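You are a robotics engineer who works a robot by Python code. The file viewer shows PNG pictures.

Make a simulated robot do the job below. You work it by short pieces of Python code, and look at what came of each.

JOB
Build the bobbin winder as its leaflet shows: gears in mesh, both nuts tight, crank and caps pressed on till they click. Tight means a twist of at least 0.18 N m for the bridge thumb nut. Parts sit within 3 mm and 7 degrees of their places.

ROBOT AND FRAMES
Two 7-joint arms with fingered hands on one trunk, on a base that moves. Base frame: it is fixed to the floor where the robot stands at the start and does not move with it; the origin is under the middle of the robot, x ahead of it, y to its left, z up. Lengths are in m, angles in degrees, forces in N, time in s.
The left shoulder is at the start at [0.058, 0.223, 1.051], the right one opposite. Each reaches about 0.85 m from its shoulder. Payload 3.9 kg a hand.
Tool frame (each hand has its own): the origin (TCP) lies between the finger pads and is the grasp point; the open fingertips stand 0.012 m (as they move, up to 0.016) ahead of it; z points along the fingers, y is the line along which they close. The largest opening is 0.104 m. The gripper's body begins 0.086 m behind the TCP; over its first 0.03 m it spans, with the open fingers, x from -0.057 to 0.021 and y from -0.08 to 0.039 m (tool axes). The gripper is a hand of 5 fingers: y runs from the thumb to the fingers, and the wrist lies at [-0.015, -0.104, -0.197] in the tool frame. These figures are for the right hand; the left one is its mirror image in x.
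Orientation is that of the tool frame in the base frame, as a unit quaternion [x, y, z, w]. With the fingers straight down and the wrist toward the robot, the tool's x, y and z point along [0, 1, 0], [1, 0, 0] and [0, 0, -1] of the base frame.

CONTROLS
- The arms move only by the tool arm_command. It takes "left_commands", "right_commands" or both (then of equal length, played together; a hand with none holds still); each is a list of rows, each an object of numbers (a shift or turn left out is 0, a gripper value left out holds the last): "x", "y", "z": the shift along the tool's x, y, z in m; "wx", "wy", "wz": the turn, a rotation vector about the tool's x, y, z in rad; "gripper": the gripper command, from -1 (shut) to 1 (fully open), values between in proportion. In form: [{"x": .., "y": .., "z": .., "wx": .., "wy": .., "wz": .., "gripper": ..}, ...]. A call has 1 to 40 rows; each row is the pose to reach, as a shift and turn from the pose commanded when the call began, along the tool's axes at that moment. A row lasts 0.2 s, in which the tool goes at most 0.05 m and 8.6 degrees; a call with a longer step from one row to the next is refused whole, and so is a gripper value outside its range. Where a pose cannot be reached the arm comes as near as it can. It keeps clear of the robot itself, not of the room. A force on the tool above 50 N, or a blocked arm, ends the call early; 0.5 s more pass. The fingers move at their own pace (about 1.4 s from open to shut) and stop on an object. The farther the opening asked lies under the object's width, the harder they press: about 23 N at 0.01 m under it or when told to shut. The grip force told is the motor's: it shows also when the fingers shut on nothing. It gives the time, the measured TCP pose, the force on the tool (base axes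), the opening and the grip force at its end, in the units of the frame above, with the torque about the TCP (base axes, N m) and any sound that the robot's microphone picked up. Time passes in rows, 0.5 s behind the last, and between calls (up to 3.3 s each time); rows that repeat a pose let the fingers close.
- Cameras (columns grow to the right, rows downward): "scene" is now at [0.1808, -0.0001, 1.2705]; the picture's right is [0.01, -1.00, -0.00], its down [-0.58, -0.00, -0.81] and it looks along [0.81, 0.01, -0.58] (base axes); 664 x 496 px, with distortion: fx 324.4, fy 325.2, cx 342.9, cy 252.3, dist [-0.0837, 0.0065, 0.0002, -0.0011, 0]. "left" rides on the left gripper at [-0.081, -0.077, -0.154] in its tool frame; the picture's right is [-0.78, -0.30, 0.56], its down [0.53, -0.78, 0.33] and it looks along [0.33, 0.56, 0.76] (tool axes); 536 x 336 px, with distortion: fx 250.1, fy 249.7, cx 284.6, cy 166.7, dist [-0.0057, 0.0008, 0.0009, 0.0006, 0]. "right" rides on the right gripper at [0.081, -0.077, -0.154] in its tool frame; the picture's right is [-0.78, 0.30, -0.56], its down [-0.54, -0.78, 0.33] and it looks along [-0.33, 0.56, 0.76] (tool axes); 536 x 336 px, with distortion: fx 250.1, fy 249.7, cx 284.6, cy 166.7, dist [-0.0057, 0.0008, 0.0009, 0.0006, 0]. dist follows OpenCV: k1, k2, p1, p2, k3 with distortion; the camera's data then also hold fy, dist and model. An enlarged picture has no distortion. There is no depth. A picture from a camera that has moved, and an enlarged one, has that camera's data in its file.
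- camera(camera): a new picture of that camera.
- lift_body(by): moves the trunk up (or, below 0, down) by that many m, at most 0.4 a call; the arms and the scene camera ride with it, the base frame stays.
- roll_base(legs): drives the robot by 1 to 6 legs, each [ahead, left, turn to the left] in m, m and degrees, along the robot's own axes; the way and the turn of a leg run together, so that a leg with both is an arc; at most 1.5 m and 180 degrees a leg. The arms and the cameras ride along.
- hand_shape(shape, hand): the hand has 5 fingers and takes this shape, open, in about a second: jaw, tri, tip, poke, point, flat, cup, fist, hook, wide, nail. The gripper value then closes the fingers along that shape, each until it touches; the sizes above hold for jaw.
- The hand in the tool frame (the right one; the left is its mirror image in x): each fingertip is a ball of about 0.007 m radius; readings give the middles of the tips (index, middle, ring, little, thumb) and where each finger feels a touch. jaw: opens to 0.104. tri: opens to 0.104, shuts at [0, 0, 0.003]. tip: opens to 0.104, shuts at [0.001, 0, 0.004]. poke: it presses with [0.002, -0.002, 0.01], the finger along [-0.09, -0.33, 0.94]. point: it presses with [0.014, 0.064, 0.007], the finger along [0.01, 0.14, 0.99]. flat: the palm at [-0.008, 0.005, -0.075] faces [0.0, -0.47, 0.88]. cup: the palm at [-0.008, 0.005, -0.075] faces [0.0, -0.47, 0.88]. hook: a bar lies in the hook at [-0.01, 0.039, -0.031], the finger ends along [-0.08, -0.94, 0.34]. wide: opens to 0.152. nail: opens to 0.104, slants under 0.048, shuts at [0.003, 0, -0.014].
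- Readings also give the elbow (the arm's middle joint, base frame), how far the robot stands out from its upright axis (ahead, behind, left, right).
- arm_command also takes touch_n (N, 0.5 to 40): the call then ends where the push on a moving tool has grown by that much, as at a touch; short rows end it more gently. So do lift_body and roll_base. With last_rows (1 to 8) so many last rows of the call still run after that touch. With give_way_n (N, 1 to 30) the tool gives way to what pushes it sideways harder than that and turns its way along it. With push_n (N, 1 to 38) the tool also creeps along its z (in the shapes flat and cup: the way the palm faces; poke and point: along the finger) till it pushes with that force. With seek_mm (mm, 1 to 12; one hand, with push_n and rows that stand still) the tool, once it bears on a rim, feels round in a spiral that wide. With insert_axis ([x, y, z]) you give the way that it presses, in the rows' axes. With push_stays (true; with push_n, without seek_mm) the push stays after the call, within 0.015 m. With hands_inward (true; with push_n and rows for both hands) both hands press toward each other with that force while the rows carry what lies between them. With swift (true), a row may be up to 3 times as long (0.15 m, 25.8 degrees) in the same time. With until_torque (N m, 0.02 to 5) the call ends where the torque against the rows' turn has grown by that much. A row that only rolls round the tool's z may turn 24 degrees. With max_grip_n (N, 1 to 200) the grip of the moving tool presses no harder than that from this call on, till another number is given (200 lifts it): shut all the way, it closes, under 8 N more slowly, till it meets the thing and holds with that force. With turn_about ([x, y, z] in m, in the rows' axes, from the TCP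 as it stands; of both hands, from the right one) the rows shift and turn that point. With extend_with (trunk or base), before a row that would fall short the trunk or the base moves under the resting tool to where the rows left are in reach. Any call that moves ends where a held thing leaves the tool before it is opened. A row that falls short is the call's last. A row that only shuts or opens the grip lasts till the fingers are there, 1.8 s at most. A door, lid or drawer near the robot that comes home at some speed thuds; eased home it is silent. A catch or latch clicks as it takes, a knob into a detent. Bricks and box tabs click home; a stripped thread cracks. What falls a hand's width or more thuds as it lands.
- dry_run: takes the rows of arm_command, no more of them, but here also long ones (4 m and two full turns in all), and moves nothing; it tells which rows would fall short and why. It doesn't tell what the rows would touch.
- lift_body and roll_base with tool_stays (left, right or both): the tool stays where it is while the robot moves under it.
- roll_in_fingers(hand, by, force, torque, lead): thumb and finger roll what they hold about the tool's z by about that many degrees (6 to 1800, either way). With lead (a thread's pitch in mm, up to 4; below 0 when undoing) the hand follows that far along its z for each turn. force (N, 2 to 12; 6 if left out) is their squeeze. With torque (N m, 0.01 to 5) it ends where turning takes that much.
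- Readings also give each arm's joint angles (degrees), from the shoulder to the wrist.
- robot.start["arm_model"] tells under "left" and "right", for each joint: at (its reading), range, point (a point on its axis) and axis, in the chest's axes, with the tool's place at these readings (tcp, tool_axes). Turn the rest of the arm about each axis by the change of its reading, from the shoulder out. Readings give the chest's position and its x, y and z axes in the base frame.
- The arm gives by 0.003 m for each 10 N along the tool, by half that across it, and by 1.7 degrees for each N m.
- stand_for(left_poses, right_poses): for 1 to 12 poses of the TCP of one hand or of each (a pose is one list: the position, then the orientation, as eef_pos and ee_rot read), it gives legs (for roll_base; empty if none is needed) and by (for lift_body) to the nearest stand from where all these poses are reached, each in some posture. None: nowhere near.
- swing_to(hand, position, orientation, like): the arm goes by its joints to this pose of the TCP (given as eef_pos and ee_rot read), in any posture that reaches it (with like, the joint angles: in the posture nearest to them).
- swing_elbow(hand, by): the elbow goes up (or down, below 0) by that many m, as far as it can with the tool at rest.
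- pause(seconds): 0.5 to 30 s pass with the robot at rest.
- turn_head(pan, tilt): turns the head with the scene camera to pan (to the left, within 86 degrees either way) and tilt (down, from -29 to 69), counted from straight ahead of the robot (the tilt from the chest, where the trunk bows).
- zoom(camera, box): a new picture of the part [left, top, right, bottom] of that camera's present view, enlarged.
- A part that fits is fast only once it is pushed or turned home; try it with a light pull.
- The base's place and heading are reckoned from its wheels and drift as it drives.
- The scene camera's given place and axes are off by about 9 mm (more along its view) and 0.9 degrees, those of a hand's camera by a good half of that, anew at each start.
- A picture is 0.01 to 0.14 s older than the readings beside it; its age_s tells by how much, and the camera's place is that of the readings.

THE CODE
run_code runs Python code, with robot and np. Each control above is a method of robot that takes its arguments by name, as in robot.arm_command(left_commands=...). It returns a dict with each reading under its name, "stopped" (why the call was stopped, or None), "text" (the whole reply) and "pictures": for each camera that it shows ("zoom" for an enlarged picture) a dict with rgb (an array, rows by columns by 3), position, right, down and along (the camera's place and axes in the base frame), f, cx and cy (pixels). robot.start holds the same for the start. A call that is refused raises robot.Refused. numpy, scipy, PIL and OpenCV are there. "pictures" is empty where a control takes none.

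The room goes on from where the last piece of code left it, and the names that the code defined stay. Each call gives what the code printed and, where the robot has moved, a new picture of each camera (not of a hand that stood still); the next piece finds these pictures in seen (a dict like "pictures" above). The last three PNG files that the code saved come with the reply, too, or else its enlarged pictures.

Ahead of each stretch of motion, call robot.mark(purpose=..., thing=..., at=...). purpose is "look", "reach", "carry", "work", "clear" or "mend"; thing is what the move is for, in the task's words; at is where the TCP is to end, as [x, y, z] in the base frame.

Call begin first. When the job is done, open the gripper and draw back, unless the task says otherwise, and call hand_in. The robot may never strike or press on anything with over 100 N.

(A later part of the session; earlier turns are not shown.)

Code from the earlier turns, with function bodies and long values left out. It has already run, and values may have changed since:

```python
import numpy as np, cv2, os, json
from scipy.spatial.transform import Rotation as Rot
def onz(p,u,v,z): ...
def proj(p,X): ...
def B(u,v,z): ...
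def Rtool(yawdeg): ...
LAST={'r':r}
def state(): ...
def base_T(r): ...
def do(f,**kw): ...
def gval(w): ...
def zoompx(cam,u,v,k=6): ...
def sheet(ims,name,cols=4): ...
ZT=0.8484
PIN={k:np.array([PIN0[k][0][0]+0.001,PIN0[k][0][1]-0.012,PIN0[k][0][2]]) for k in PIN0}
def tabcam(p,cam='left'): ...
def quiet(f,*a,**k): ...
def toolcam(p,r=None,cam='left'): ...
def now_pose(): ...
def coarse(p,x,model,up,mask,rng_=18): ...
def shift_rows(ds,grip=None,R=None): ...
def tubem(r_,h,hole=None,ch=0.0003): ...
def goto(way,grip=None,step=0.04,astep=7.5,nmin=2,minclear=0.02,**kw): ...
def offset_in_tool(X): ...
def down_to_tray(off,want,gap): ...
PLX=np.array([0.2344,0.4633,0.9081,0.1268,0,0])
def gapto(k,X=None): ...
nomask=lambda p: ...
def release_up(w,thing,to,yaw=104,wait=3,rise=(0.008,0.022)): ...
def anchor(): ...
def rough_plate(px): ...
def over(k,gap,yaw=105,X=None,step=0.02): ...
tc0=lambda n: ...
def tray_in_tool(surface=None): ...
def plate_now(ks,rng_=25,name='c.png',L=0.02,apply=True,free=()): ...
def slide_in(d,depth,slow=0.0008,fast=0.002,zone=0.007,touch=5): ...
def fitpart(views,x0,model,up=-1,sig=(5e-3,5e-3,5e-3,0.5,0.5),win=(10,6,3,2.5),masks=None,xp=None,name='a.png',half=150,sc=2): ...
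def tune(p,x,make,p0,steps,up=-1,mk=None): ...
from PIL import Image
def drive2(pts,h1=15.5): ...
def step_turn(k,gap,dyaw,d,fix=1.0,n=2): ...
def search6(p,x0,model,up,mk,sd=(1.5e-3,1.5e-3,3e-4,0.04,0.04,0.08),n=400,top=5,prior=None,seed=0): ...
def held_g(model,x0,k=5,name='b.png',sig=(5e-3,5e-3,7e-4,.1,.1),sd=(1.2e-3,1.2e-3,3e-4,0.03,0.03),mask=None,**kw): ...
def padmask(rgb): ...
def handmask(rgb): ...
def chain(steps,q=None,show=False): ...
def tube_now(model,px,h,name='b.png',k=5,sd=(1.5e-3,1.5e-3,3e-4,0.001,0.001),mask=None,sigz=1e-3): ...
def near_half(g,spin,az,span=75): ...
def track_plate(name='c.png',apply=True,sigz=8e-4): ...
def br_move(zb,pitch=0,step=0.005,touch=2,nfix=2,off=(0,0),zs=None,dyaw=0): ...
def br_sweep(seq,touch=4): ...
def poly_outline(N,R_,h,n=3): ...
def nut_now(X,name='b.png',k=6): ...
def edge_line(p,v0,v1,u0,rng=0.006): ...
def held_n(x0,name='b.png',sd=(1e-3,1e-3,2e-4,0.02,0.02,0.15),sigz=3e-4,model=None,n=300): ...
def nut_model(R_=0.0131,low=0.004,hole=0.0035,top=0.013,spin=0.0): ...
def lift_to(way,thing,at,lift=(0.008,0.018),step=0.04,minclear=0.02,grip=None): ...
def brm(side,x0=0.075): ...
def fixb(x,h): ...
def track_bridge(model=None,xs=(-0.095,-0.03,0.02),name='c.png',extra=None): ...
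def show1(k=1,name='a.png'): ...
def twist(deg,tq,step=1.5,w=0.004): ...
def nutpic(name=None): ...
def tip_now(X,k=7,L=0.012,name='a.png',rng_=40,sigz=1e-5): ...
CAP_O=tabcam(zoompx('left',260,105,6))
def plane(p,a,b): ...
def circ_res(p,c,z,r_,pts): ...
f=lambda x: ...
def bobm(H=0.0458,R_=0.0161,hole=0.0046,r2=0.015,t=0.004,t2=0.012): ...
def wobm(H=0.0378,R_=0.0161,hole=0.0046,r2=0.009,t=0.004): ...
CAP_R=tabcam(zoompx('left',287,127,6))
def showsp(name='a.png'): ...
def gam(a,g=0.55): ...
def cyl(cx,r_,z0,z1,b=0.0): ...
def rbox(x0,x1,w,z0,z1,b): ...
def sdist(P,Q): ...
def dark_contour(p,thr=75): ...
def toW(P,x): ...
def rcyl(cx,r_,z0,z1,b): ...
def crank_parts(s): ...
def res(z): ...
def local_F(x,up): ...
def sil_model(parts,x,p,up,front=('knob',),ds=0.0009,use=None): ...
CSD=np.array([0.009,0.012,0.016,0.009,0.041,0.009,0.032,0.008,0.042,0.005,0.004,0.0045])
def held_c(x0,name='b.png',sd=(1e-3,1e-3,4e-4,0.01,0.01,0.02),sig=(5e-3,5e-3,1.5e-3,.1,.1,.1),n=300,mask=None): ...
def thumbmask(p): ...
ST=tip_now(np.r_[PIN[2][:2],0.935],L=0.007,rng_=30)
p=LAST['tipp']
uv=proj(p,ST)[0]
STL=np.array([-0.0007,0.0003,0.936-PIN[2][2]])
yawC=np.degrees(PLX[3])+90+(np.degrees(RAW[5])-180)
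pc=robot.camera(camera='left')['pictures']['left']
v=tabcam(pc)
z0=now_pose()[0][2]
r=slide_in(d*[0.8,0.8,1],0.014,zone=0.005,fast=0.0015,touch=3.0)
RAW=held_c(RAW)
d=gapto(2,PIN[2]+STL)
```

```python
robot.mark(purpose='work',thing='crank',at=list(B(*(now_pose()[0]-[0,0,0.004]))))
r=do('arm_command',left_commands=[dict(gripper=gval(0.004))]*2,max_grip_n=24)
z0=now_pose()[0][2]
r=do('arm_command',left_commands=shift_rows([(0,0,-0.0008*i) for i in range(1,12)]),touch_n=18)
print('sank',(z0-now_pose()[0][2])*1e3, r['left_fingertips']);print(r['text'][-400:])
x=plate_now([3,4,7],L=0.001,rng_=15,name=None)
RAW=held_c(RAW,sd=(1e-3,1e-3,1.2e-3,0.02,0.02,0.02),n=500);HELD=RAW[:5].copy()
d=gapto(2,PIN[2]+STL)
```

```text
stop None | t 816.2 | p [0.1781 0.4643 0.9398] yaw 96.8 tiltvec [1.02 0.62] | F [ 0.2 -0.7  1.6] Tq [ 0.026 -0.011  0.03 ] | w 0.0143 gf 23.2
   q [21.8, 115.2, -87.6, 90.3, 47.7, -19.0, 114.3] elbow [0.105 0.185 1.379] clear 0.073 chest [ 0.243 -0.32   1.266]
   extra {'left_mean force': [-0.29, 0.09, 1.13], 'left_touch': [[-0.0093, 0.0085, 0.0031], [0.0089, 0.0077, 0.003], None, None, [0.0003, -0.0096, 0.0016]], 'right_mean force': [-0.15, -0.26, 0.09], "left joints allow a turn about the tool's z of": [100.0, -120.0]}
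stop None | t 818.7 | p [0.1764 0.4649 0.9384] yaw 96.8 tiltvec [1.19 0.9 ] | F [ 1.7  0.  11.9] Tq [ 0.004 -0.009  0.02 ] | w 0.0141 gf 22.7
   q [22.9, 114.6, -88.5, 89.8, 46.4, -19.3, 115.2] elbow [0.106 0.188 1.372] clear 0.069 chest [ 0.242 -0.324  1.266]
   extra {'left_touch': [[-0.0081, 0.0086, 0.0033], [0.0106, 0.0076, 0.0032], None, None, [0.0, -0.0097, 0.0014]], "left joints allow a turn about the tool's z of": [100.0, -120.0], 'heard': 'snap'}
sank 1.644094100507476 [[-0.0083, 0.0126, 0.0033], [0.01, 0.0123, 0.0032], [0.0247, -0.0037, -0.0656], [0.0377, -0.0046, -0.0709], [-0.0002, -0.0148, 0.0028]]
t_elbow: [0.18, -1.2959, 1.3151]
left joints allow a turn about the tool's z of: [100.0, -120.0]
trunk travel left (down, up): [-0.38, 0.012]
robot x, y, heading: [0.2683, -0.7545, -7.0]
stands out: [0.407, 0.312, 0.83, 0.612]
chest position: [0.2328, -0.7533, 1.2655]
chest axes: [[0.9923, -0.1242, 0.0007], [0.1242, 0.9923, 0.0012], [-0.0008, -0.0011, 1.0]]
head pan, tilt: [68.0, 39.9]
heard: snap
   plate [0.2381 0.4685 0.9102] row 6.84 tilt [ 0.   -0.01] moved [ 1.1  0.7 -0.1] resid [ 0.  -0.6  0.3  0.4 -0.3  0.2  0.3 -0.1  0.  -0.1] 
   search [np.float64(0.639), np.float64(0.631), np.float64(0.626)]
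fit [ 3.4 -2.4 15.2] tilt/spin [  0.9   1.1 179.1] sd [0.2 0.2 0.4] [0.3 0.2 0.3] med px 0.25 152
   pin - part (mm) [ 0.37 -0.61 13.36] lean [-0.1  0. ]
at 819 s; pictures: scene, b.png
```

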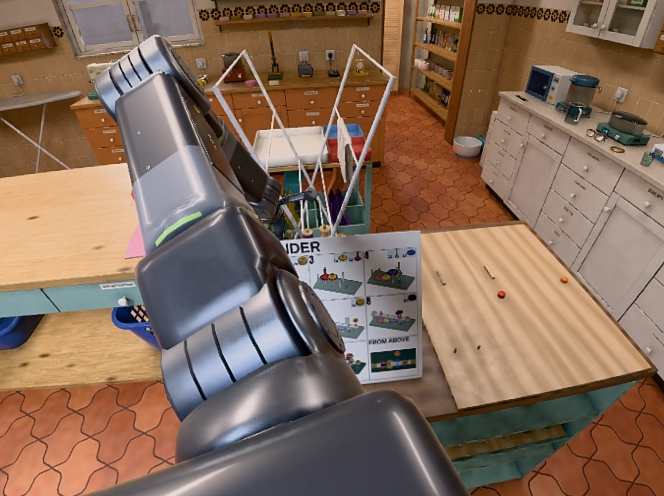

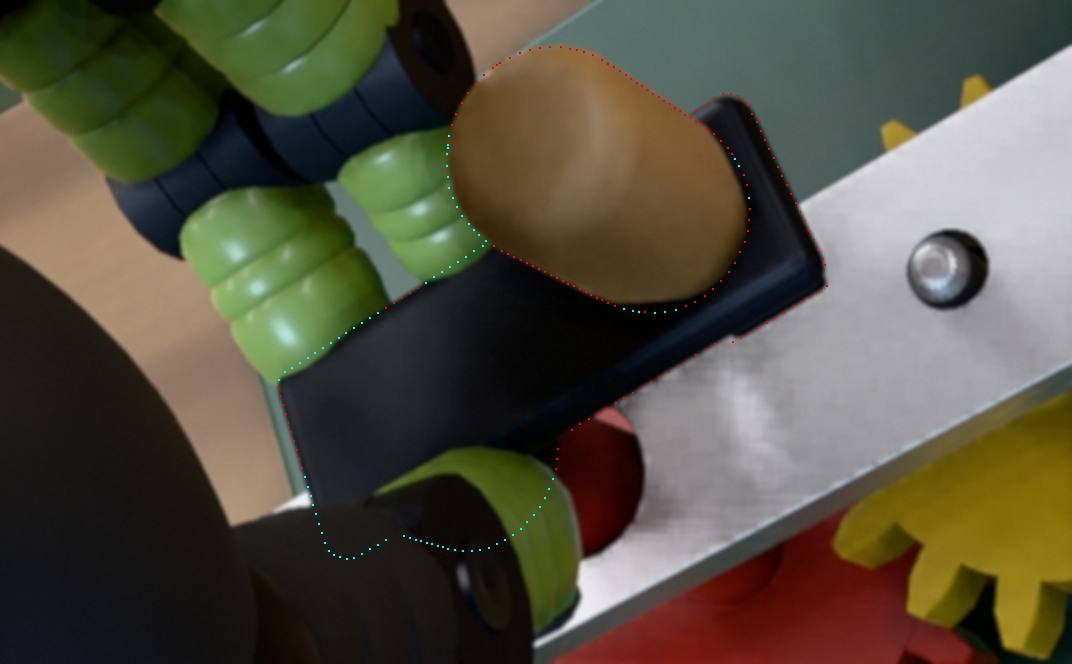

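```python
def redpic():
    v=tabcam(robot.camera(camera='left')['pictures']['left']);return zoompx('left',*proj(v,PIN[2]+[0.012,-0.018,-0.005])[0],5)['rgb']
A=redpic()
r=do('arm_command',left_commands=shift_rows([(0,0,h) for h in (0.003,0.006,0.008,0.0095,0.0108)]))
Bp=redpic()
x=plate_now([3,4,7],L=0.001,rng_=15,name=None)
RAW=held_c(RAW,sd=(1e-3,1e-3,1.2e-3,0.02,0.02,0.02),n=500,name=None);HELD=RAW[:5].copy()
d=gapto(2,PIN[2]+STL)
sheet([A,Bp],'a.png',2)
```

```text
stop None | t 820.0 | p [0.1784 0.4626 0.9412] yaw 96.9 tiltvec [1.02 0.62] | F [-0.1 -0.1 -2.1] Tq [-0.007 -0.035 -0.02 ] | w 0.0136 gf 22.6
   q [21.9, 115.5, -87.7, 90.5, 47.8, -18.9, 114.1] elbow [0.102 0.187 1.382] clear 0.074 chest [ 0.242 -0.32   1.266]
   extra {'left_touch': [[-0.0083, 0.0085, 0.0027], [0.0104, 0.0085, 0.0032], None, None, [0.0007, -0.0096, 0.0025]], "left joints allow a turn about the tool's z of": [100.0, -120.0]}
   plate [0.2376 0.4685 0.9104] row 6.82 tilt [ 0.01 -0.02] moved [-0.5  0.   0.2] resid [-0.  -0.7  0.3  0.3 -0.2  0.3  0.6 -0.   0.1 -0.1] 
   search [np.float64(0.664), np.float64(0.663), np.float64(0.663)]
fit [ 3.1 -2.3 16.5] tilt/spin [  0.6   0.2 180. ] sd [0.2 0.2 0.4] [0.3 0.2 0.3] med px 0.28 148
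   pin - part (mm) [ 0.35 -0.42 11.12] lean [-0.9 -0. ]
at 820 s; pictures: scene, left, a.png
```

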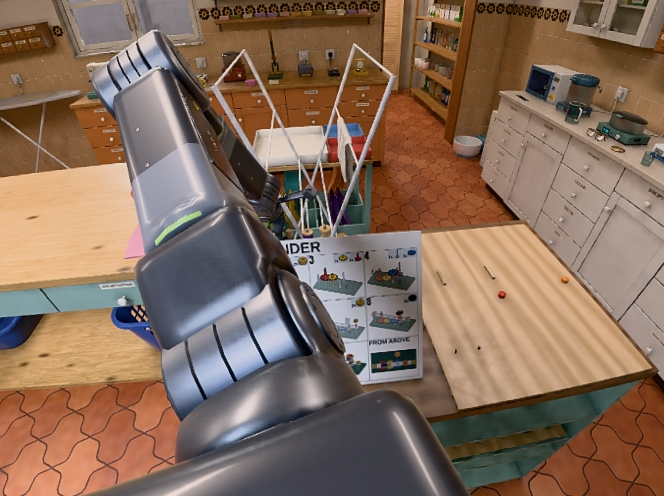

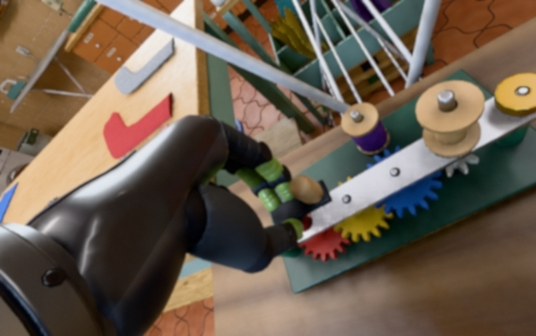

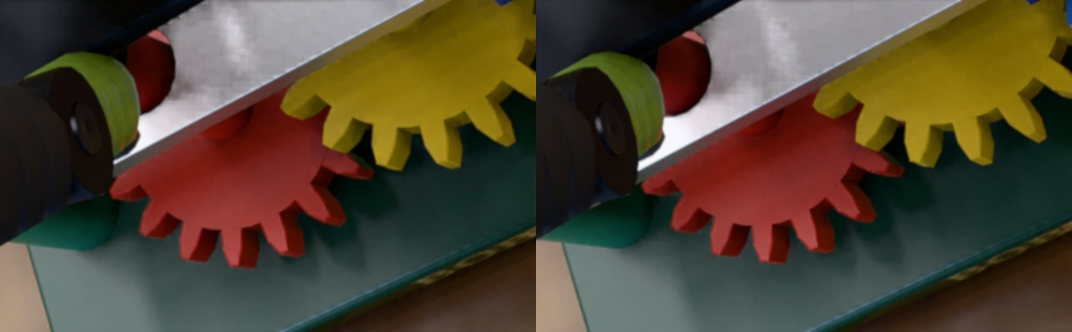

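```python
r=do('pause',seconds=0.5)
C_=redpic()
import cv2
def shift_of(a,b,box):
    x0,y0,x1,y1=box;g=lambda im:cv2.cvtColor(im,cv2.COLOR_RGB2LAB).astype(np.float32)
    res=cv2.matchTemplate(cv2.resize(g(b)[y0-15:y1+15,x0-15:x1+15],None,fx=4,fy=4,interpolation=cv2.INTER_CUBIC),cv2.resize(g(a)[y0:y1,x0:x1],None,fx=4,fy=4,interpolation=cv2.INTER_CUBIC),cv2.TM_SQDIFF);l=cv2.minMaxLoc(res)[2];return (l[0]/4-15,l[1]/4-15)
for n,bx in (('red',(170,200,320,275)),('yellow',(370,110,500,175)),('bridge edge',(130,25,185,110))): print(n,shift_of(A,C_,bx))
```

```text
stop None | t 820.5 | p [0.1783 0.4628 0.9412] yaw 96.9 tiltvec [1.02 0.62] | F [ 1.2 -0.1 -2.6] Tq [-0.024 -0.021  0.02 ] | w 0.0136 gf 22.3
   q [21.9, 115.5, -87.7, 90.5, 47.8, -19.0, 114.1] elbow [0.102 0.187 1.382] clear 0.074 chest [ 0.242 -0.32   1.266]
   extra {'left_mean force': [1.32, -0.2, -1.77], 'left_touch': [[-0.0075, 0.0072, 0.0034], [0.0102, 0.0083, 0.0027], None, None, [0.0005, -0.0095, 0.0023]], 'right_mean force': [0.05, -0.27, -0.15]}
red (-4.75, -2.75)
yellow (-2.25, -2.5)
bridge edge (0.5, 1.0)
at 821 s; pictures: scene, 2276_zoom.png
```

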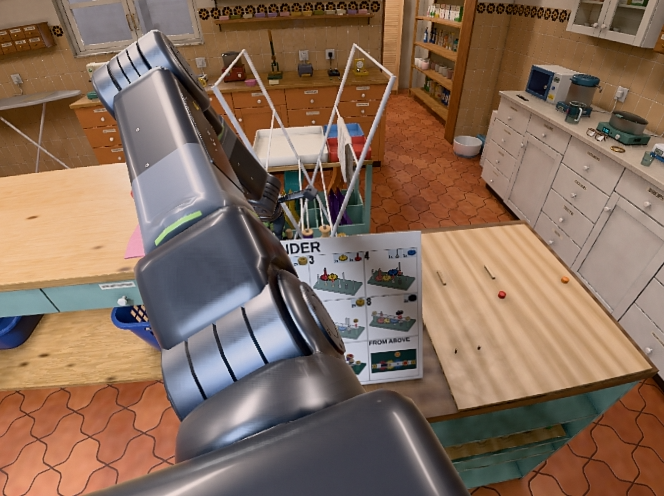

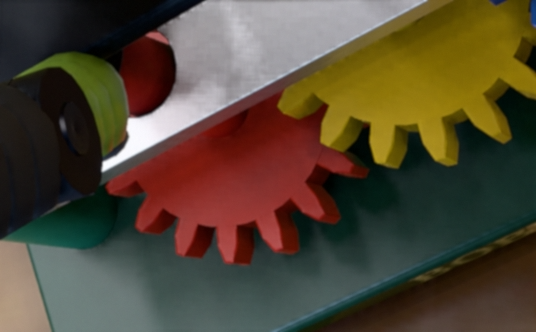

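```python
r=do('arm_command',left_commands=shift_rows([(0,0,-0.0012),(0,0,-0.0024)]))
r=release_up(0.034,'crank',np.array([0.178,0.468,0.998]),yaw=97,wait=3,rise=(0.007,0.02,0.035))
x=plate_now([3,4,7],L=0.001,rng_=15,name=None)
def crank_now(name='b.png'):
    x=np.r_[PIN[2][:2],0.923,0,0,PLX[3]];v=tabcam(robot.camera(camera='left')['pictures']['left'])
    p=tabcam(zoompx('left',*proj(v,x[:3]+[0.016,0,0.016])[0],5));mk=padmask(p['rgb'])
    m=sil_model(crank_parts(CSD),x,p,1);x=search6(p,x,m,1,mk,sd=(1e-3,1e-3,8e-4,0.005,0.005,0.03),n=400,top=3);m=sil_model(crank_parts(CSD),x,p,1)
    return fitpart([p],x,m,up=1,sig=(5e-3,5e-3,3e-3,.05,.05,.1),win=(4,2.5),half=None,name=name,masks=[mk])
XC2=crank_now();print(XC2,PIN[2],np.degrees(PLX[3]))
sheet([gam(CAP_O['rgb'],0.8)[68:268,168:368].repeat(3,0).repeat(3,1),gam(CAP_R['rgb'],0.8)[68:268,168:368].repeat(3,0).repeat(3,1)],'a.png',2)
```

```text
stop None | t 821.3 | p [0.1759 0.4625 0.9412] yaw 96.9 tiltvec [1.02 0.62] | F [ 0.9  0.4 -0.3] Tq [ 0.009  0.004 -0.01 ] | w 0.0136 gf 22.4
   q [22.3, 115.2, -88.0, 90.4, 47.4, -19.1, 114.4] elbow [0.104 0.191 1.378] clear 0.073 chest [ 0.242 -0.32   1.266]
   extra {'left_touch': [[-0.0076, 0.0082, 0.0026], [0.0086, 0.0076, 0.003], None, None, [0.0008, -0.0098, 0.0013]], "left joints allow a turn about the tool's z of": [100.0, -120.0]}
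   plan [  8. 124. -79.  93.  66. -14. 103.] 0.072 5.5
stop None | t 824.4 | p [0.1777 0.4672 0.9982] yaw 96.8 tiltvec [-0.17  0.19] | F [-0.4 -0.5 -0.4] Tq [-0.026  0.011  0.02 ] | w 0.0353 gf 0.0
   q [8.3, 123.5, -79.2, 92.7, 64.9, -14.1, 103.6] elbow [0.13  0.175 1.429] clear 0.105 chest [ 0.243 -0.321  1.267]
   extra {"left joints allow a turn about the tool's z of": [110.0, -100.0]}
   plate [0.2388 0.469  0.9105] row 6.82 tilt [ 0.03 -0.01] moved [1.3 0.5 0.2] resid [-0.1 -0.5  0.1 -0.1  0.   0.7  0.8  0.   0.2 -0.1] 
   search [np.float64(0.982), np.float64(0.982), np.float64(0.981)]
fit [176.2 462.2 923.2] tilt/spin [0.1 0.1 6.7] sd [0.2 0.1 0.4] [0.3 0.2 0.2] med px 0.26 229
[0.1762 0.4622 0.9232 0.0016 0.0014 0.1169] [0.1763 0.4616 0.8945] 6.822548321170514
at 824 s; pictures: scene, left, b.png, a.png
```

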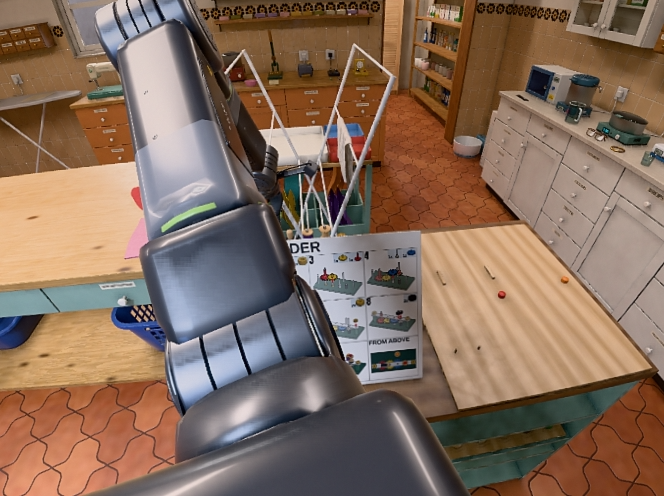

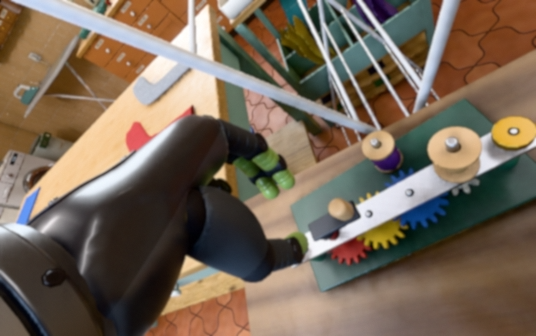

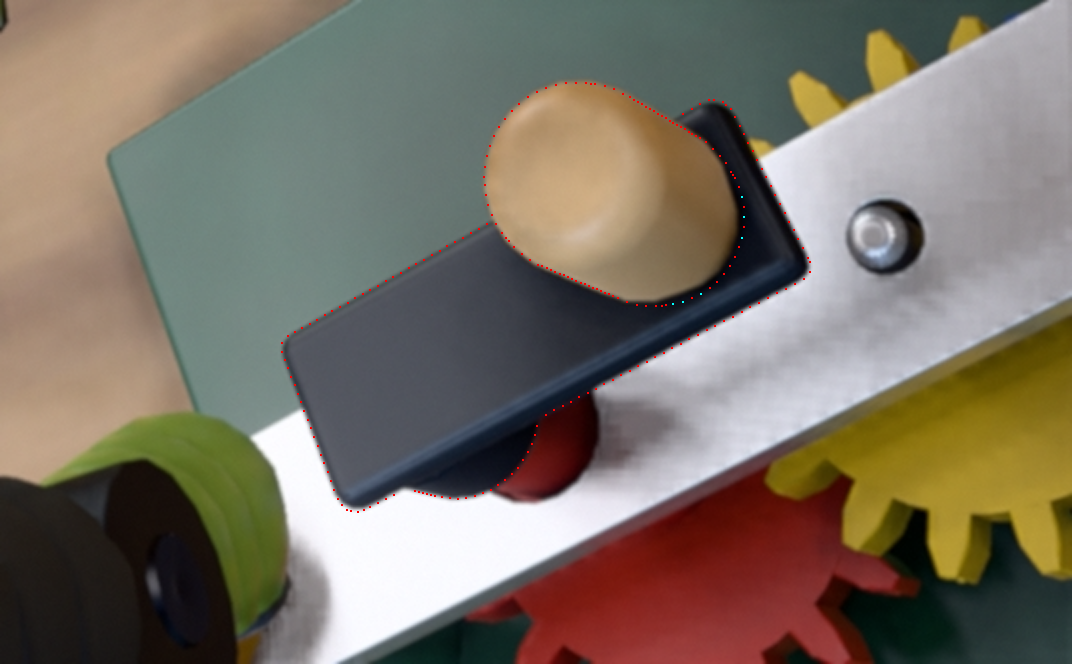

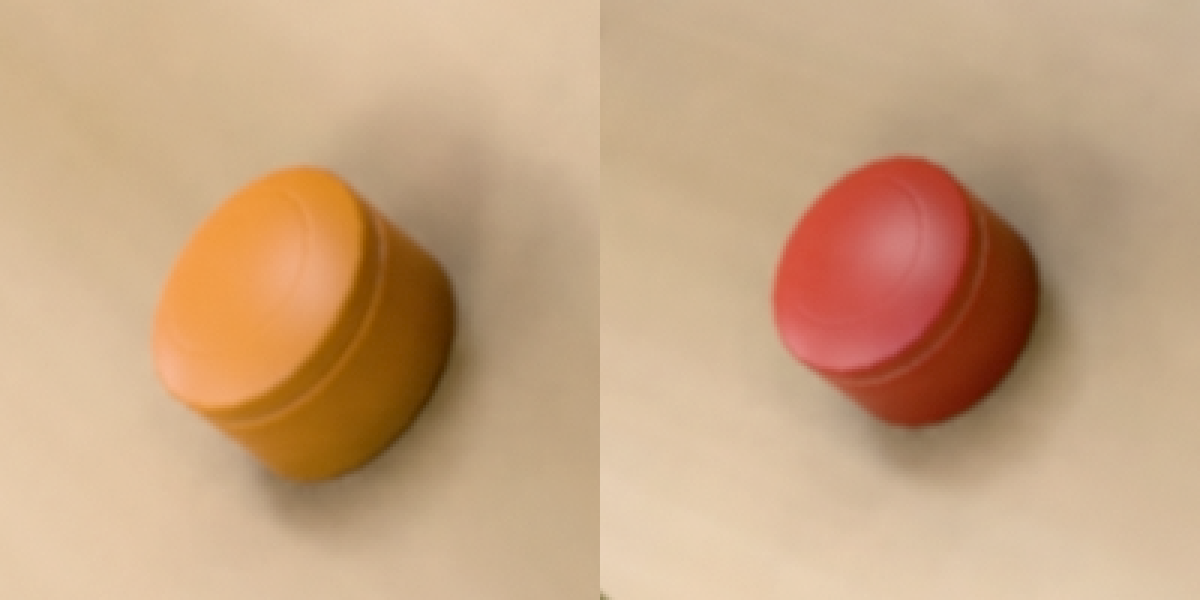

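```python
res_={}
for nm,p,px in (('o',CAP_O,(254,163)),('r',CAP_R,(258,156))):
    X=onz(p,*px,ZT+0.011);X[2]=ZT;q=(0.0085,0.011,None);mk=nomask(p);mk2=lambda r_,h:tubem(r_,h,None,0.0002)
    q=(0.0088,0.0115)
    for it in range(4):
        m=mk2(*q);x=coarse(p,np.r_[X,0,0],m,1,mk,20) if it==0 else x
        x=quiet(fitpart,[p],x,m,up=1,sig=(5e-3,5e-3,1e-5,1e-4,1e-4),win=(6,3),half=None,name='t.png',masks=[mk],xp=np.r_[x[:2],ZT,0,0])
        q=tune(p,x,mk2,q,(0.0002,0.0004) if it==0 else (0.0001,0.0002),up=1)
    x=fitpart([p],x,mk2(*q),up=1,sig=(5e-3,5e-3,1e-5,1e-4,1e-4),win=(3,2),half=90,sc=3,name='t.png',masks=[mk],xp=np.r_[x[:2],ZT,0,0]);res_[nm]=np.array(Image.open('t.png'));print(nm,q,x)
os.remove('t.png');sheet(list(res_.values()),'a.png',2)
PO=np.array([0.928,0.288,ZT])
for b,yaw in [((0.84,-0.38),70),((0.82,-0.36),72),((0.86,-0.40),75)]:
    print('---',b,yaw)
    chain([('b',(0.62,-0.325,15.5)),('b',(b[0],b[1],15.5)),
       ('a',[(np.r_[PO[:2],0.88],yaw)]),('a',[(np.r_[PO[:2],0.843],yaw)]),('a',[(np.r_[PO[:2],0.89],yaw),(np.array([b[0]-0.09,b[1]+0.81,0.99]),95)]),
       ('b',(0.62,-0.325,15.5)),('b',(0.345,-0.32,15.5)),('a',[(np.r_[PIN[7][:2],0.94],94)]),('a',[(np.r_[PIN[7][:2],0.903],94)])])
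```

```text
fit [927.7 288.5 848.4] tilt/spin [-0. -0.] sd [0.1 0.1 0. ] [0. 0.] med px 0.16 80
o [0.0089 0.0107] [ 0.9277  0.2885  0.8484 -0.     -0.    ]
fit [723.1 265.1 848.4] tilt/spin [-0. -0.] sd [0.1 0.1 0. ] [0. 0.] med px 0.26 82
r [0.0088 0.0111] [ 0.7231  0.2651  0.8484 -0.     -0.    ]
--- (0.84, -0.38) 70
  drive [ 0.62  -0.325 15.5  ] tcp [0.517 0.453 0.998] 97 clear 0.096
  drive [ 0.84 -0.38 15.5 ] tcp [0.737 0.398 0.998] 97 clear 0.101
  arm rows 9 q [ 24. 101. -73. 105.  27. -38. 111.] elbow [0.69 0.15 1.31] clear 0.238 margin 39 dq 8.0
  arm rows 2 q [ 23.  96. -76. 101.  22. -37. 115.] elbow [0.7  0.15 1.28] clear 0.238 margin 43 dq 2.8
  arm rows 11 q [ 16. 118. -79.  84.  80. -18.  81.] elbow [0.67 0.12 1.4 ] clear 0.242 margin 29 dq 9.1
  drive [ 0.62  -0.325 15.5  ] tcp [0.53  0.485 0.99 ] 95 clear 0.12
  drive [ 0.345 -0.32  15.5  ] tcp [0.255 0.49  0.99 ] 95 clear 0.115
  arm rows 2 q [ 18. 106. -80.  68.  91. -17.  65.] elbow [0.19 0.2  1.33] clear 0.107 margin 41 dq 9.4
  arm rows 2 q [ 16. 101. -81.  64.  87. -15.  70.] elbow [0.2  0.21 1.31] clear 0.087 margin 46 dq 2.7
--- (0.82, -0.36) 72
  drive [ 0.62  -0.325 15.5  ] tcp [0.517 0.453 0.998] 97 clear 0.096
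  drive [ 0.82 -0.36 15.5 ] tcp [0.717 0.418 0.998] 97 clear 0.101
  arm rows 9 q [ 23.  99. -69. 108.  28. -45. 111.] elbow [0.67 0.17 1.3 ] clear 0.226 margin 36 dq 8.1
  arm rows 2 q [ 22.  93. -71. 104.  23. -44. 115.] elbow [0.68 0.18 1.27] clear 0.215 margin 40 dq 2.6
  arm rows 12 q [ 18. 117. -79.  84.  79. -19.  80.] elbow [0.65 0.14 1.4 ] clear 0.22 margin 30 dq 8.9
  drive [ 0.62  -0.325 15.5  ] tcp [0.53  0.485 0.99 ] 95 clear 0.12
  drive [ 0.345 -0.32  15.5  ] tcp [0.255 0.49  0.99 ] 95 clear 0.114
  arm rows 2 q [ 19. 106. -80.  68.  91. -17.  65.] elbow [0.19 0.2  1.33] clear 0.107 margin 41 dq 9.2
  arm rows 2 q [ 17. 101. -82.  64.  87. -15.  70.] elbow [0.2  0.21 1.31] clear 0.087 margin 46 dq 2.6
--- (0.86, -0.4) 75
  drive [ 0.62  -0.325 15.5  ] tcp [0.517 0.453 0.998] 97 clear 0.096
  drive [ 0.86 -0.4  15.5 ] tcp [0.757 0.378 0.998] 97 clear 0.101
  arm rows 8 q [ 23. 102. -74. 102.  29. -37. 113.] elbow [0.71 0.13 1.31] clear 0.252 margin 42 dq 8.0
  arm rows 2 q [ 22.  96. -76.  98.  24. -36. 117.] elbow [0.72 0.13 1.28] clear 0.26 margin 46 dq 2.7
  arm rows 10 q [ 15. 118. -78.  84.  80. -18.  81.] elbow [0.7 0.1 1.4] clear 0.261 margin 29 dq 9.2
  drive [ 0.62  -0.325 15.5  ] tcp [0.53  0.485 0.99 ] 95 clear 0.12
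  drive [ 0.345 -0.32  15.5  ] tcp [0.255 0.49  0.99 ] 95 clear 0.115
  arm rows 2 q [ 16. 106. -79.  68.  92. -17.  65.] elbow [0.19 0.2  1.34] clear 0.108 margin 41 dq 9.7
  arm rows 2 q [ 14. 101. -80.  64.  87. -14.  70.] elbow [0.2  0.21 1.31] clear 0.087 margin 46 dq 2.7
at 824 s; pictures: a.png
```

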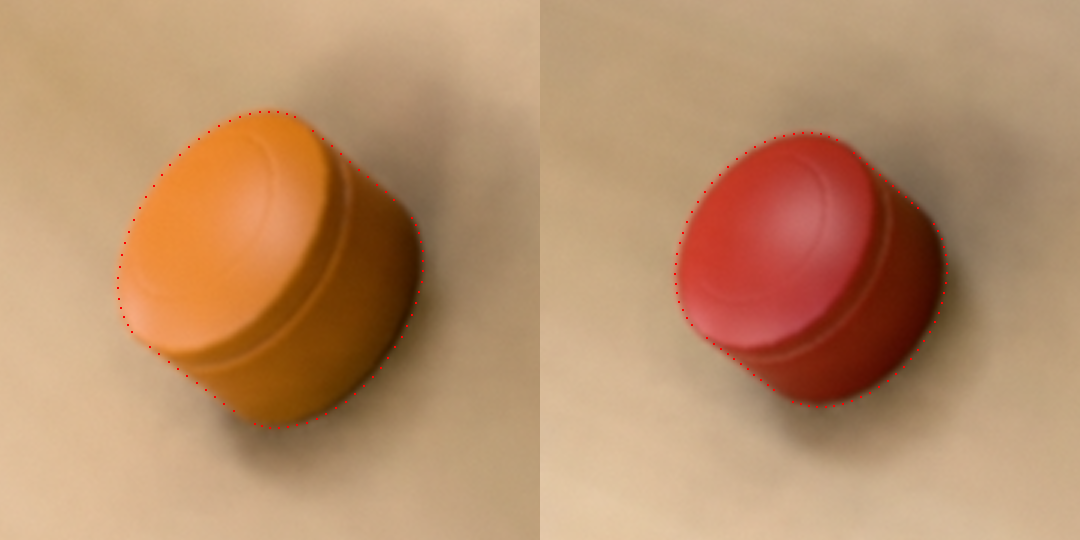

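```python
CAPP=(0.0089,0.011);M_C=tubem(*CAPP,None,0.0002)
robot.mark(purpose='reach',thing='orange cap',at=list(B(PO[0],PO[1],0.860)))
r=drive2([(0.62,-0.328),(0.84,-0.38)])
Rg=Rtool(70)@Rot.from_rotvec([np.radians(-1.5),0,0]).as_matrix()
r=goto([(np.r_[PO[0]-0.01,PO[1]+0.006,0.925],73),(np.r_[PO[:2],0.892],Rg)],grip=gval(0.032))
v=tabcam(robot.camera(camera='left')['pictures']['left']);print(proj(v,PO+[0,0,0.011]))
```

```text
stop None | t 828.5 | p [0.7186 0.3926 0.9975] yaw 97.6 tiltvec [-0.28  0.16] | F [-0.5  0.8  0.2] Tq [-0.013 -0.048 -0.02 ] | w 0.0353 gf 0.0
   q [8.5, 123.6, -79.4, 92.8, 64.7, -14.1, 103.7] elbow [0.677 0.1   1.431] clear 0.212 chest [ 0.794 -0.394  1.266]
   base [ 0.8234 -0.3854 15.8622] min clear 0.094
   plan: rows 9 q [ 14. 101. -62. 106.  28. -39. 112.] clear 0.229 max dq 6.1
stop None | t 830.7 | p [0.9263 0.2872 0.8937] yaw 70.2 tiltvec [0.43 1.61] | F [-0.2  0.7  0.1] Tq [-0.004  0.009 -0.02 ] | w 0.0311 gf 0.1
   q [15.8, 101.7, -63.5, 105.9, 28.1, -39.4, 110.8] elbow [0.681 0.143 1.315] clear 0.247 chest [ 0.793 -0.393  1.265]
   extra {"left joints allow a turn about the tool's z of": [360.0, -130.0]}
[[307.3775 218.6695]]
at 831 s; pictures: scene, right, left
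```

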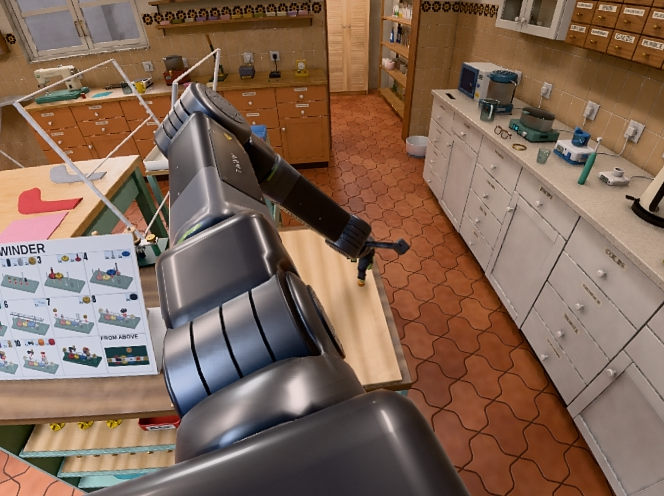

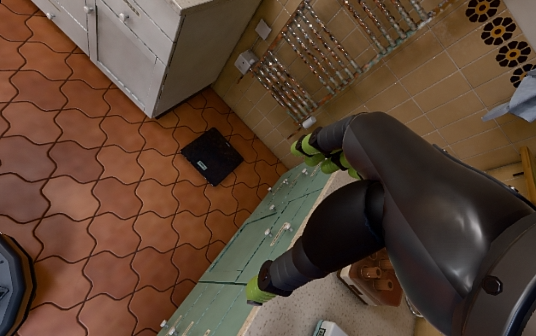

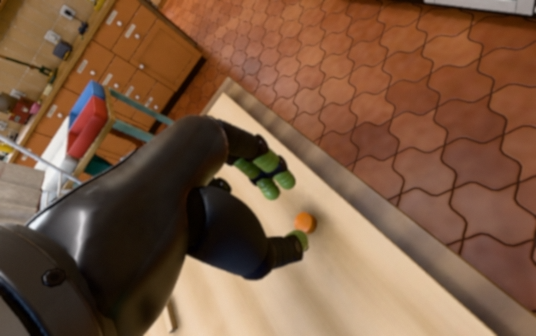

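```python
ZS=[];g=tray_in_tool()
XO=tube_now(M_C,(303.5,221),0.011,k=6,mask=padmask,sigz=1e-4,name='a.png');o=offset_in_tool(XO);print(XO,o*1e3,g)
cam=np.array([-0.081,-0.077,-0.154]);oo=cam+(o-cam)*(g-cam[2])/(o[2]-cam[2]);print(oo*1e3)
r=down_to_tray(oo[:2],(-0.001,-0.001),g-0.0118)
print(r['left_fingertips'])
RAW=held_g(M_C,np.array([-0.001,-0.001,0.0118,0.026,0]),k=6,sig=(5e-3,5e-3,3e-4,.02,.02),sd=(1.5e-3,1.5e-3,2e-4,0.005,0.005))
```

```text
search [np.float64(0.814), np.float64(0.813)]
fit [922.7 289.5 848.4] tilt/spin [ 0. -0.] sd [0.1 0.1 0.1] [0.1 0.1] med px 0.37 74
[0.9227 0.2895 0.8484] [ 3.8418 -1.997  45.3791] 0.045346678625054704
[ 3.828  -2.0092 45.3467]
stop stopped in row 9 (left hand): the force on the tool changed by as much as was asked; the commanded pose now lies on the row's line, as far along as the tool got | t 833.1 | p [0.9215 0.2892 0.8601] yaw 70.2 tiltvec [0.32 1.38] | F [-0.3  0.3  1.4] Tq [-0.069 -0.017  0.02 ] | w 0.0311 gf 0.0
   q [15.3, 97.3, -66.0, 102.0, 22.8, -38.3, 114.5] elbow [0.685 0.145 1.291] clear 0.234 chest [ 0.793 -0.394  1.265]
   extra {'left_touch': [None, None, None, None, [-0.0036, -0.0273, 0.0124]], "left joints allow a turn about the tool's z of": [40.0, -140.0], 'stopped in row 9 (left hand)': "the force on the tool changed by as much as was asked; the commanded pose now lies on the row's line, as far along as the tool got"}
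[[-0.0084, 0.0233, 0.0041], [0.0081, 0.023, 0.0042], [0.0251, -0.0073, -0.0548], [0.0357, -0.008, -0.0618], [0.0005, -0.0246, 0.0028]]
   search [np.float64(0.827), np.float64(0.826), np.float64(0.826), np.float64(0.826), np.float64(0.826)]
fit [-1.6 -1.  11.9] tilt/spin [ 1.2 -0.1] sd [0.2 0.2 0.3] [0.9 0.9] med px 0.4 80
at 833 s; pictures: scene, left, a.png, b.png
```

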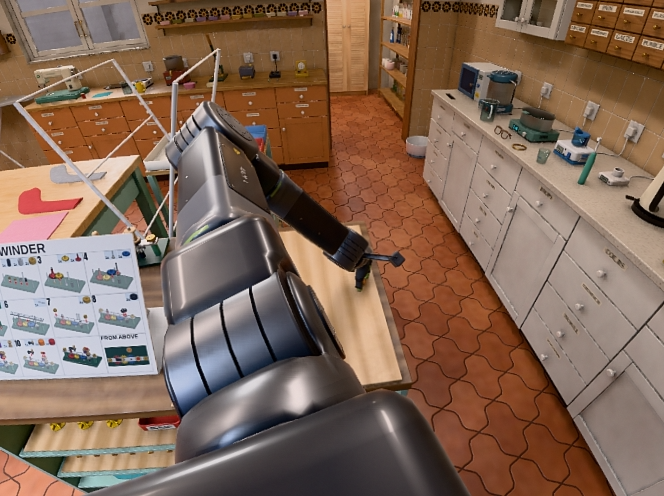

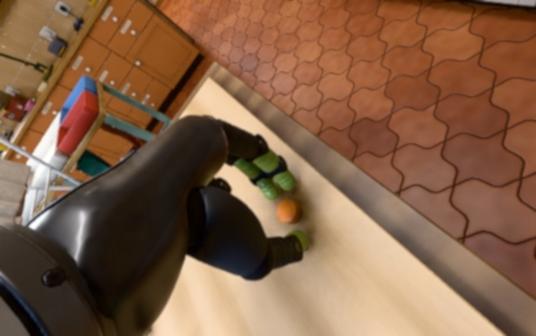

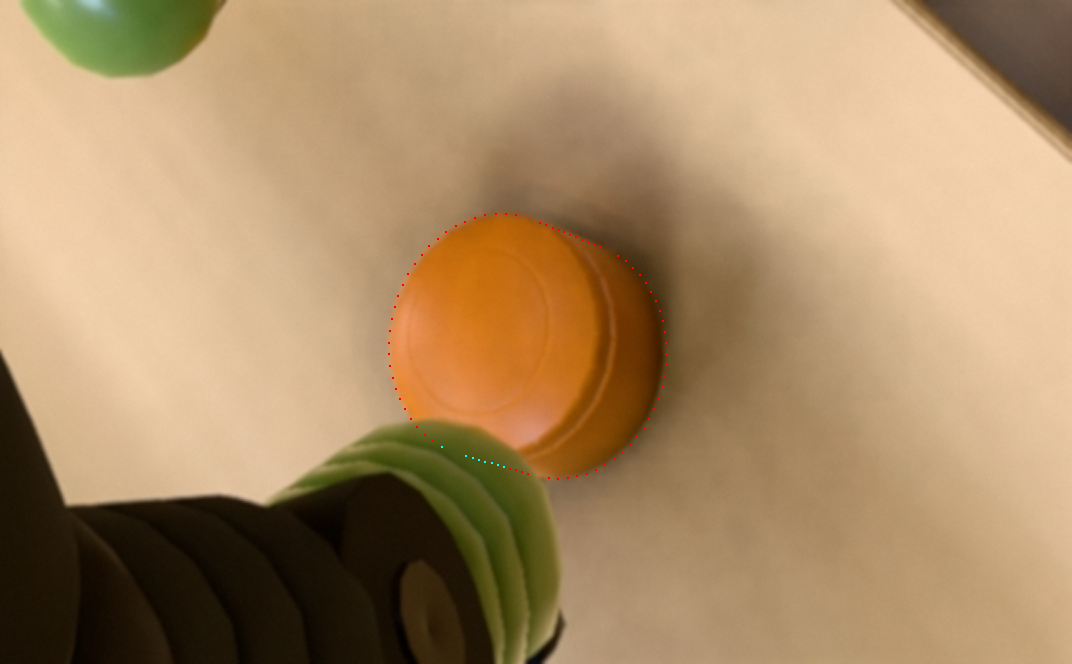

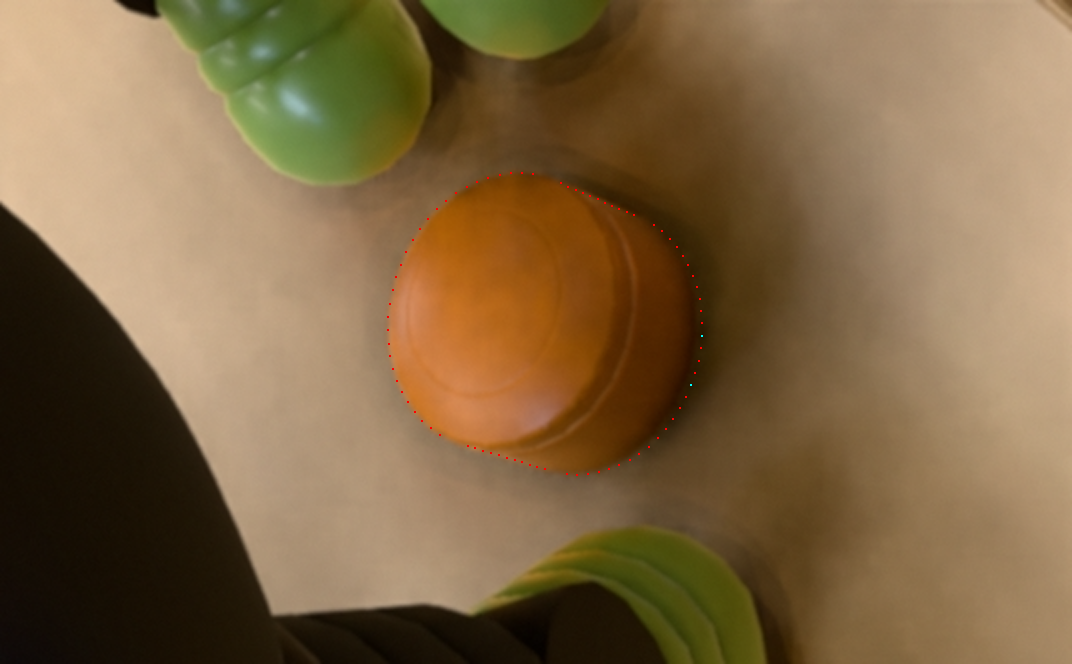

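```python
r=do('arm_command',left_commands=[dict(gripper=gval(0.0065))]*3,max_grip_n=9,push_n=2)
print(r['left_fingertips']);t=r['left_touch'];assert t[0] and t[1] and t[4],t
w0=r['left_gripper_width']
RAW=held_g(M_C,RAW,k=6,sig=(5e-3,5e-3,4e-4,.05,.05),sd=(1.2e-3,1.2e-3,2e-4,0.01,0.01),name='a.png')
robot.mark(purpose='carry',thing='orange cap',at=list(B(PIN[7][0],PIN[7][1],0.923)))
r=do('arm_command',left_commands=shift_rows([(0,0,0.004),(0,0,0.011),(0,0,0.02)]))
print(r['left_fingertips'])
RAW=held_g(M_C,RAW,k=6,sig=(5e-3,5e-3,8e-4,.1,.1),sd=(1.0e-3,1.0e-3,4e-4,0.03,0.03))
```

```text
stop None | t 834.9 | p [0.9219 0.2889 0.8598] yaw 70.1 tiltvec [0.43 1.73] | F [0.  0.4 2.9] Tq [-0.032 -0.002  0.02 ] | w 0.0088 gf 7.0
   q [15.3, 97.2, -66.0, 102.0, 22.6, -38.5, 114.7] elbow [0.687 0.146 1.29 ] clear 0.233 chest [ 0.792 -0.394  1.265]
   extra {'left_mean force': [-0.37, 0.23, 1.65], 'left_touch': [[-0.0048, 0.0057, 0.0045], [0.0056, 0.0073, 0.0036], None, None, [-0.0003, -0.0103, 0.0046]], 'right_mean force': [0.1, 0.14, 0.09], "left joints allow a turn about the tool's z of": [40.0, -140.0]}
[[-0.0088, 0.0103, 0.0039], [0.0081, 0.0119, 0.004], [0.0251, -0.0058, -0.0647], [0.0368, -0.0055, -0.0692], [0.0001, -0.0137, 0.0025]]
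   search [np.float64(0.348), np.float64(0.346), np.float64(0.338), np.float64(0.338), np.float64(0.332)]
fit [-1.6 -2.2 11.9] tilt/spin [ 0.4 -0.5] sd [0.2 0.3 0.4] [2.1 1.9] med px 0.62 45
stop None | t 836.2 | p [0.9219 0.2885 0.8799] yaw 70.1 tiltvec [0.43 1.61] | F [0.5 0.3 0.2] Tq [-0.026  0.011 -0.01 ] | w 0.0082 gf 4.8
   q [15.6, 100.1, -65.1, 104.3, 25.2, -38.5, 113.1] elbow [0.683 0.144 1.308] clear 0.241 chest [ 0.792 -0.393  1.265]
   extra {'left_touch': [[-0.005, 0.0062, 0.0041], [0.0065, 0.007, 0.0039], None, None, [0.0011, -0.0088, 0.0031]], "left joints allow a turn about the tool's z of": [360.0, -130.0]}
[[-0.0088, 0.0103, 0.0039], [0.0086, 0.0118, 0.0043], [0.0241, -0.0047, -0.0638], [0.0375, -0.007, -0.0693], [0.0007, -0.0154, 0.0028]]
   search [np.float64(0.524), np.float64(0.512), np.float64(0.51), np.float64(0.505), np.float64(0.504)]
fit [-0.9 -1.9 12.8] tilt/spin [ 4.8 -1.1] sd [0.3 0.4 0.6] [2.8 2.2] med px 0.64 52
at 836 s; pictures: scene, left, a.png, b.png
```

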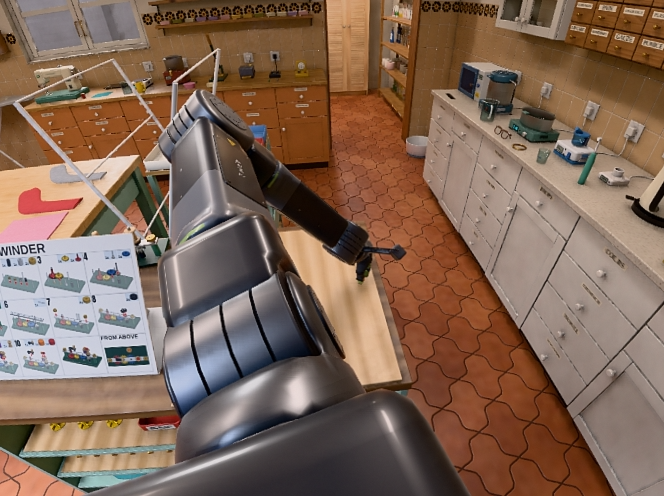

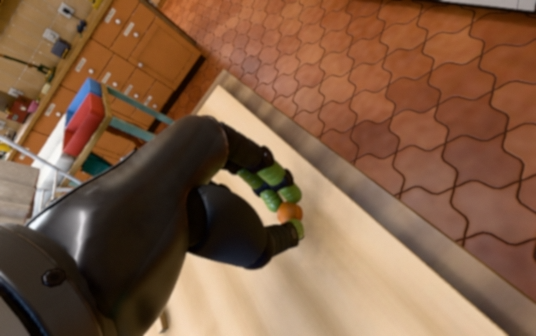

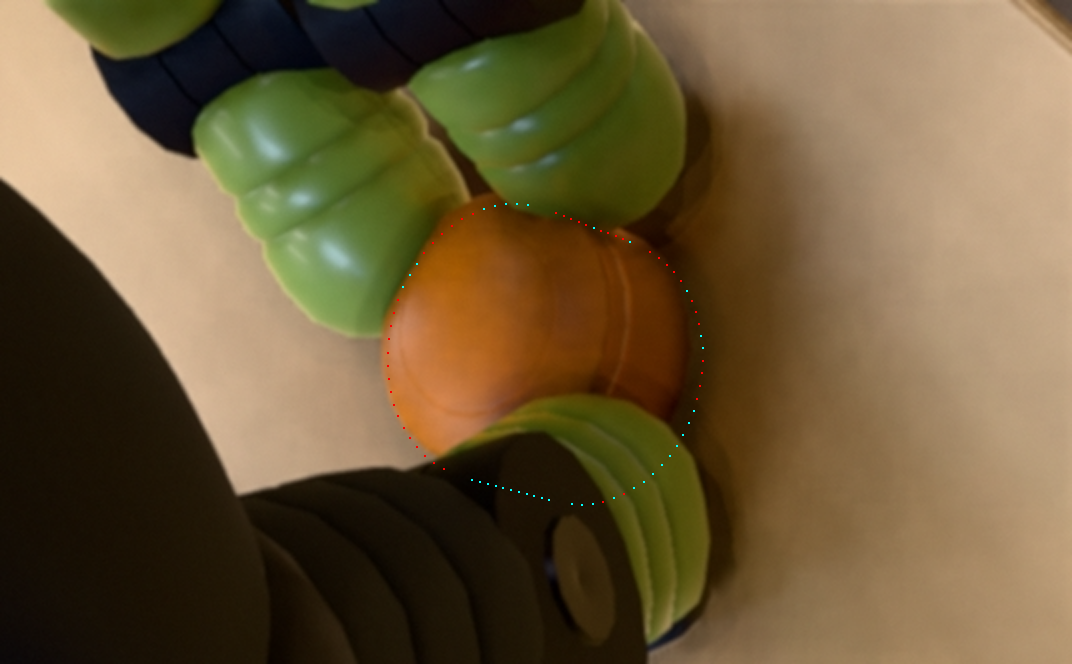

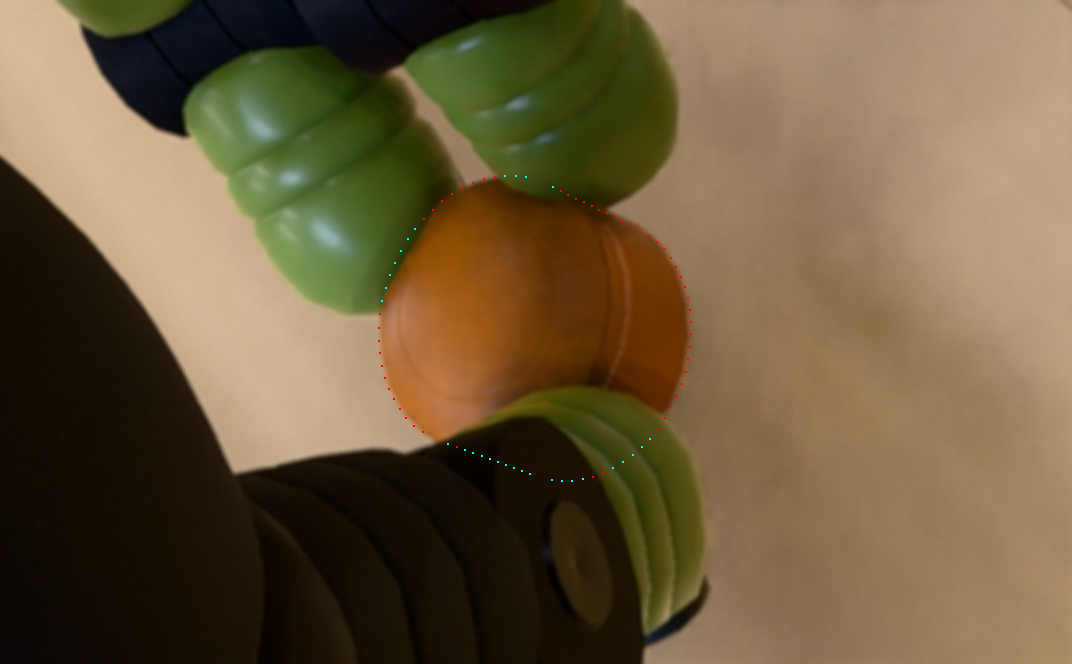

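```python
bu,bv,_=base_T(state())
r=goto([(np.array([0.90,0.31,0.925]),74),(np.array([bu-0.092,bv+0.815,1.0]),95)],step=0.04,grip=gval(0.004),max_grip_n=9)
t=r['left_touch'];assert t[0] and t[1] and t[4],t
def capmask(rgb):
    return handmask(rgb)|thumbmask(LASTP[0]) if LASTP[0] is not None and LASTP[0]['rgb'] is rgb else handmask(rgb)
def held_cap(x0,name='b.png',sig=(5e-3,5e-3,5e-4,.03,.03),sd=(8e-4,8e-4,2e-4,0.01,0.01),x_prior=None):
    v=toolcam(robot.camera(camera='left')['pictures']['left']);x0=np.array(x0,float)
    p=toolcam(zoompx('left',*proj(v,x0[:3]-[0,0,0.005])[0],6));LAST['held']=p
    a=p['rgb'].astype(float);cap=((a[...,0]>a[...,1]*1.45)&(a[...,0]>a[...,2]*2.3)&(a[...,0]>60)).astype(np.uint8)
    hand=padmask(p['rgb'])|((a.max(2)<70)&(cap==0)&thumbmask(p));mk=cv2.dilate(hand.astype(np.uint8),np.ones((7,7),np.uint8))>0
    x=search6(p,x0,M_C,-1,mk,sd=sd,n=200,top=3);xp=x0 if x_prior is None else np.array(x_prior)
    return fitpart([p],x,M_C,sig=sig,win=(3,2),half=110,sc=3,name=name,masks=[mk],xp=np.r_[x[:2],xp[2:]])
CAP0=np.array([-0.0008,-0.0017,0.0119,0.026,0])
RAW=held_cap(CAP0)
r=drive2([(0.62,-0.328),(0.342,-0.324)])
pc=robot.camera(camera='left')['pictures']['left']
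Image.fromarray(pc['rgb']).resize((1072,672),Image.LANCZOS).save('a.png')
v=tabcam(pc)
for k in PIN: print(k, proj(v,PIN[k]).round(1))
```

```text
plan: rows 9 q [  3. 120. -74.  83.  91. -12.  77.] clear 0.235 max dq 12.7
stop None | t 838.4 | p [0.7325 0.4291 0.9992] yaw 94.5 tiltvec [ 0.14 -0.09] | F [ 0.2 -0.1 -0.3] Tq [-0.017 -0.039 -0.03 ] | w 0.0093 gf 8.9
   q [3.5, 119.6, -74.5, 82.7, 92.8, -11.6, 74.4] elbow [0.691 0.115 1.411] clear 0.234 chest [ 0.792 -0.393  1.267]
   extra {'left_touch': [[-0.0063, 0.0062, 0.0037], [0.0053, 0.0086, 0.0033], None, None, [0.0001, -0.0088, 0.0031]], "left joints allow a turn about the tool's z of": [0.0, -100.0]}
   search [np.float64(0.398), np.float64(0.391), np.float64(0.287)]
fit [-1.4 -1.3 12.1] tilt/spin [1.6 0.4] sd [0.2 0.3 0.5] [1.5 1.3] med px 0.38 35
stop None | t 842.5 | p [0.2516 0.491  0.9974] yaw 94.7 tiltvec [ 0.25 -0.06] | F [-0.   0.3  0.5] Tq [0.032 0.002 0.02 ] | w 0.0096 gf 8.7
   q [3.6, 119.6, -74.6, 82.8, 92.7, -11.4, 74.6] elbow [0.209 0.178 1.411] clear 0.126 chest [ 0.312 -0.331  1.267]
   extra {'left_touch': [[-0.0055, 0.0063, 0.0044], [0.0052, 0.0068, 0.004], None, None, [-0.0003, -0.0094, 0.0032]]}
   base [ 0.3457 -0.3262 15.5622] min clear 0.124
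1 [[243.3 297.3]]
2 [[287.5 279.9]]
3 [[310.1 263.3]]
4 [[344.1 244.5]]
5 [[386.1 226.1]]
6 [[425.9 195.5]]
7 [[315.8 193.5]]
at 842 s; pictures: scene, right, left, b.png, a.png
```

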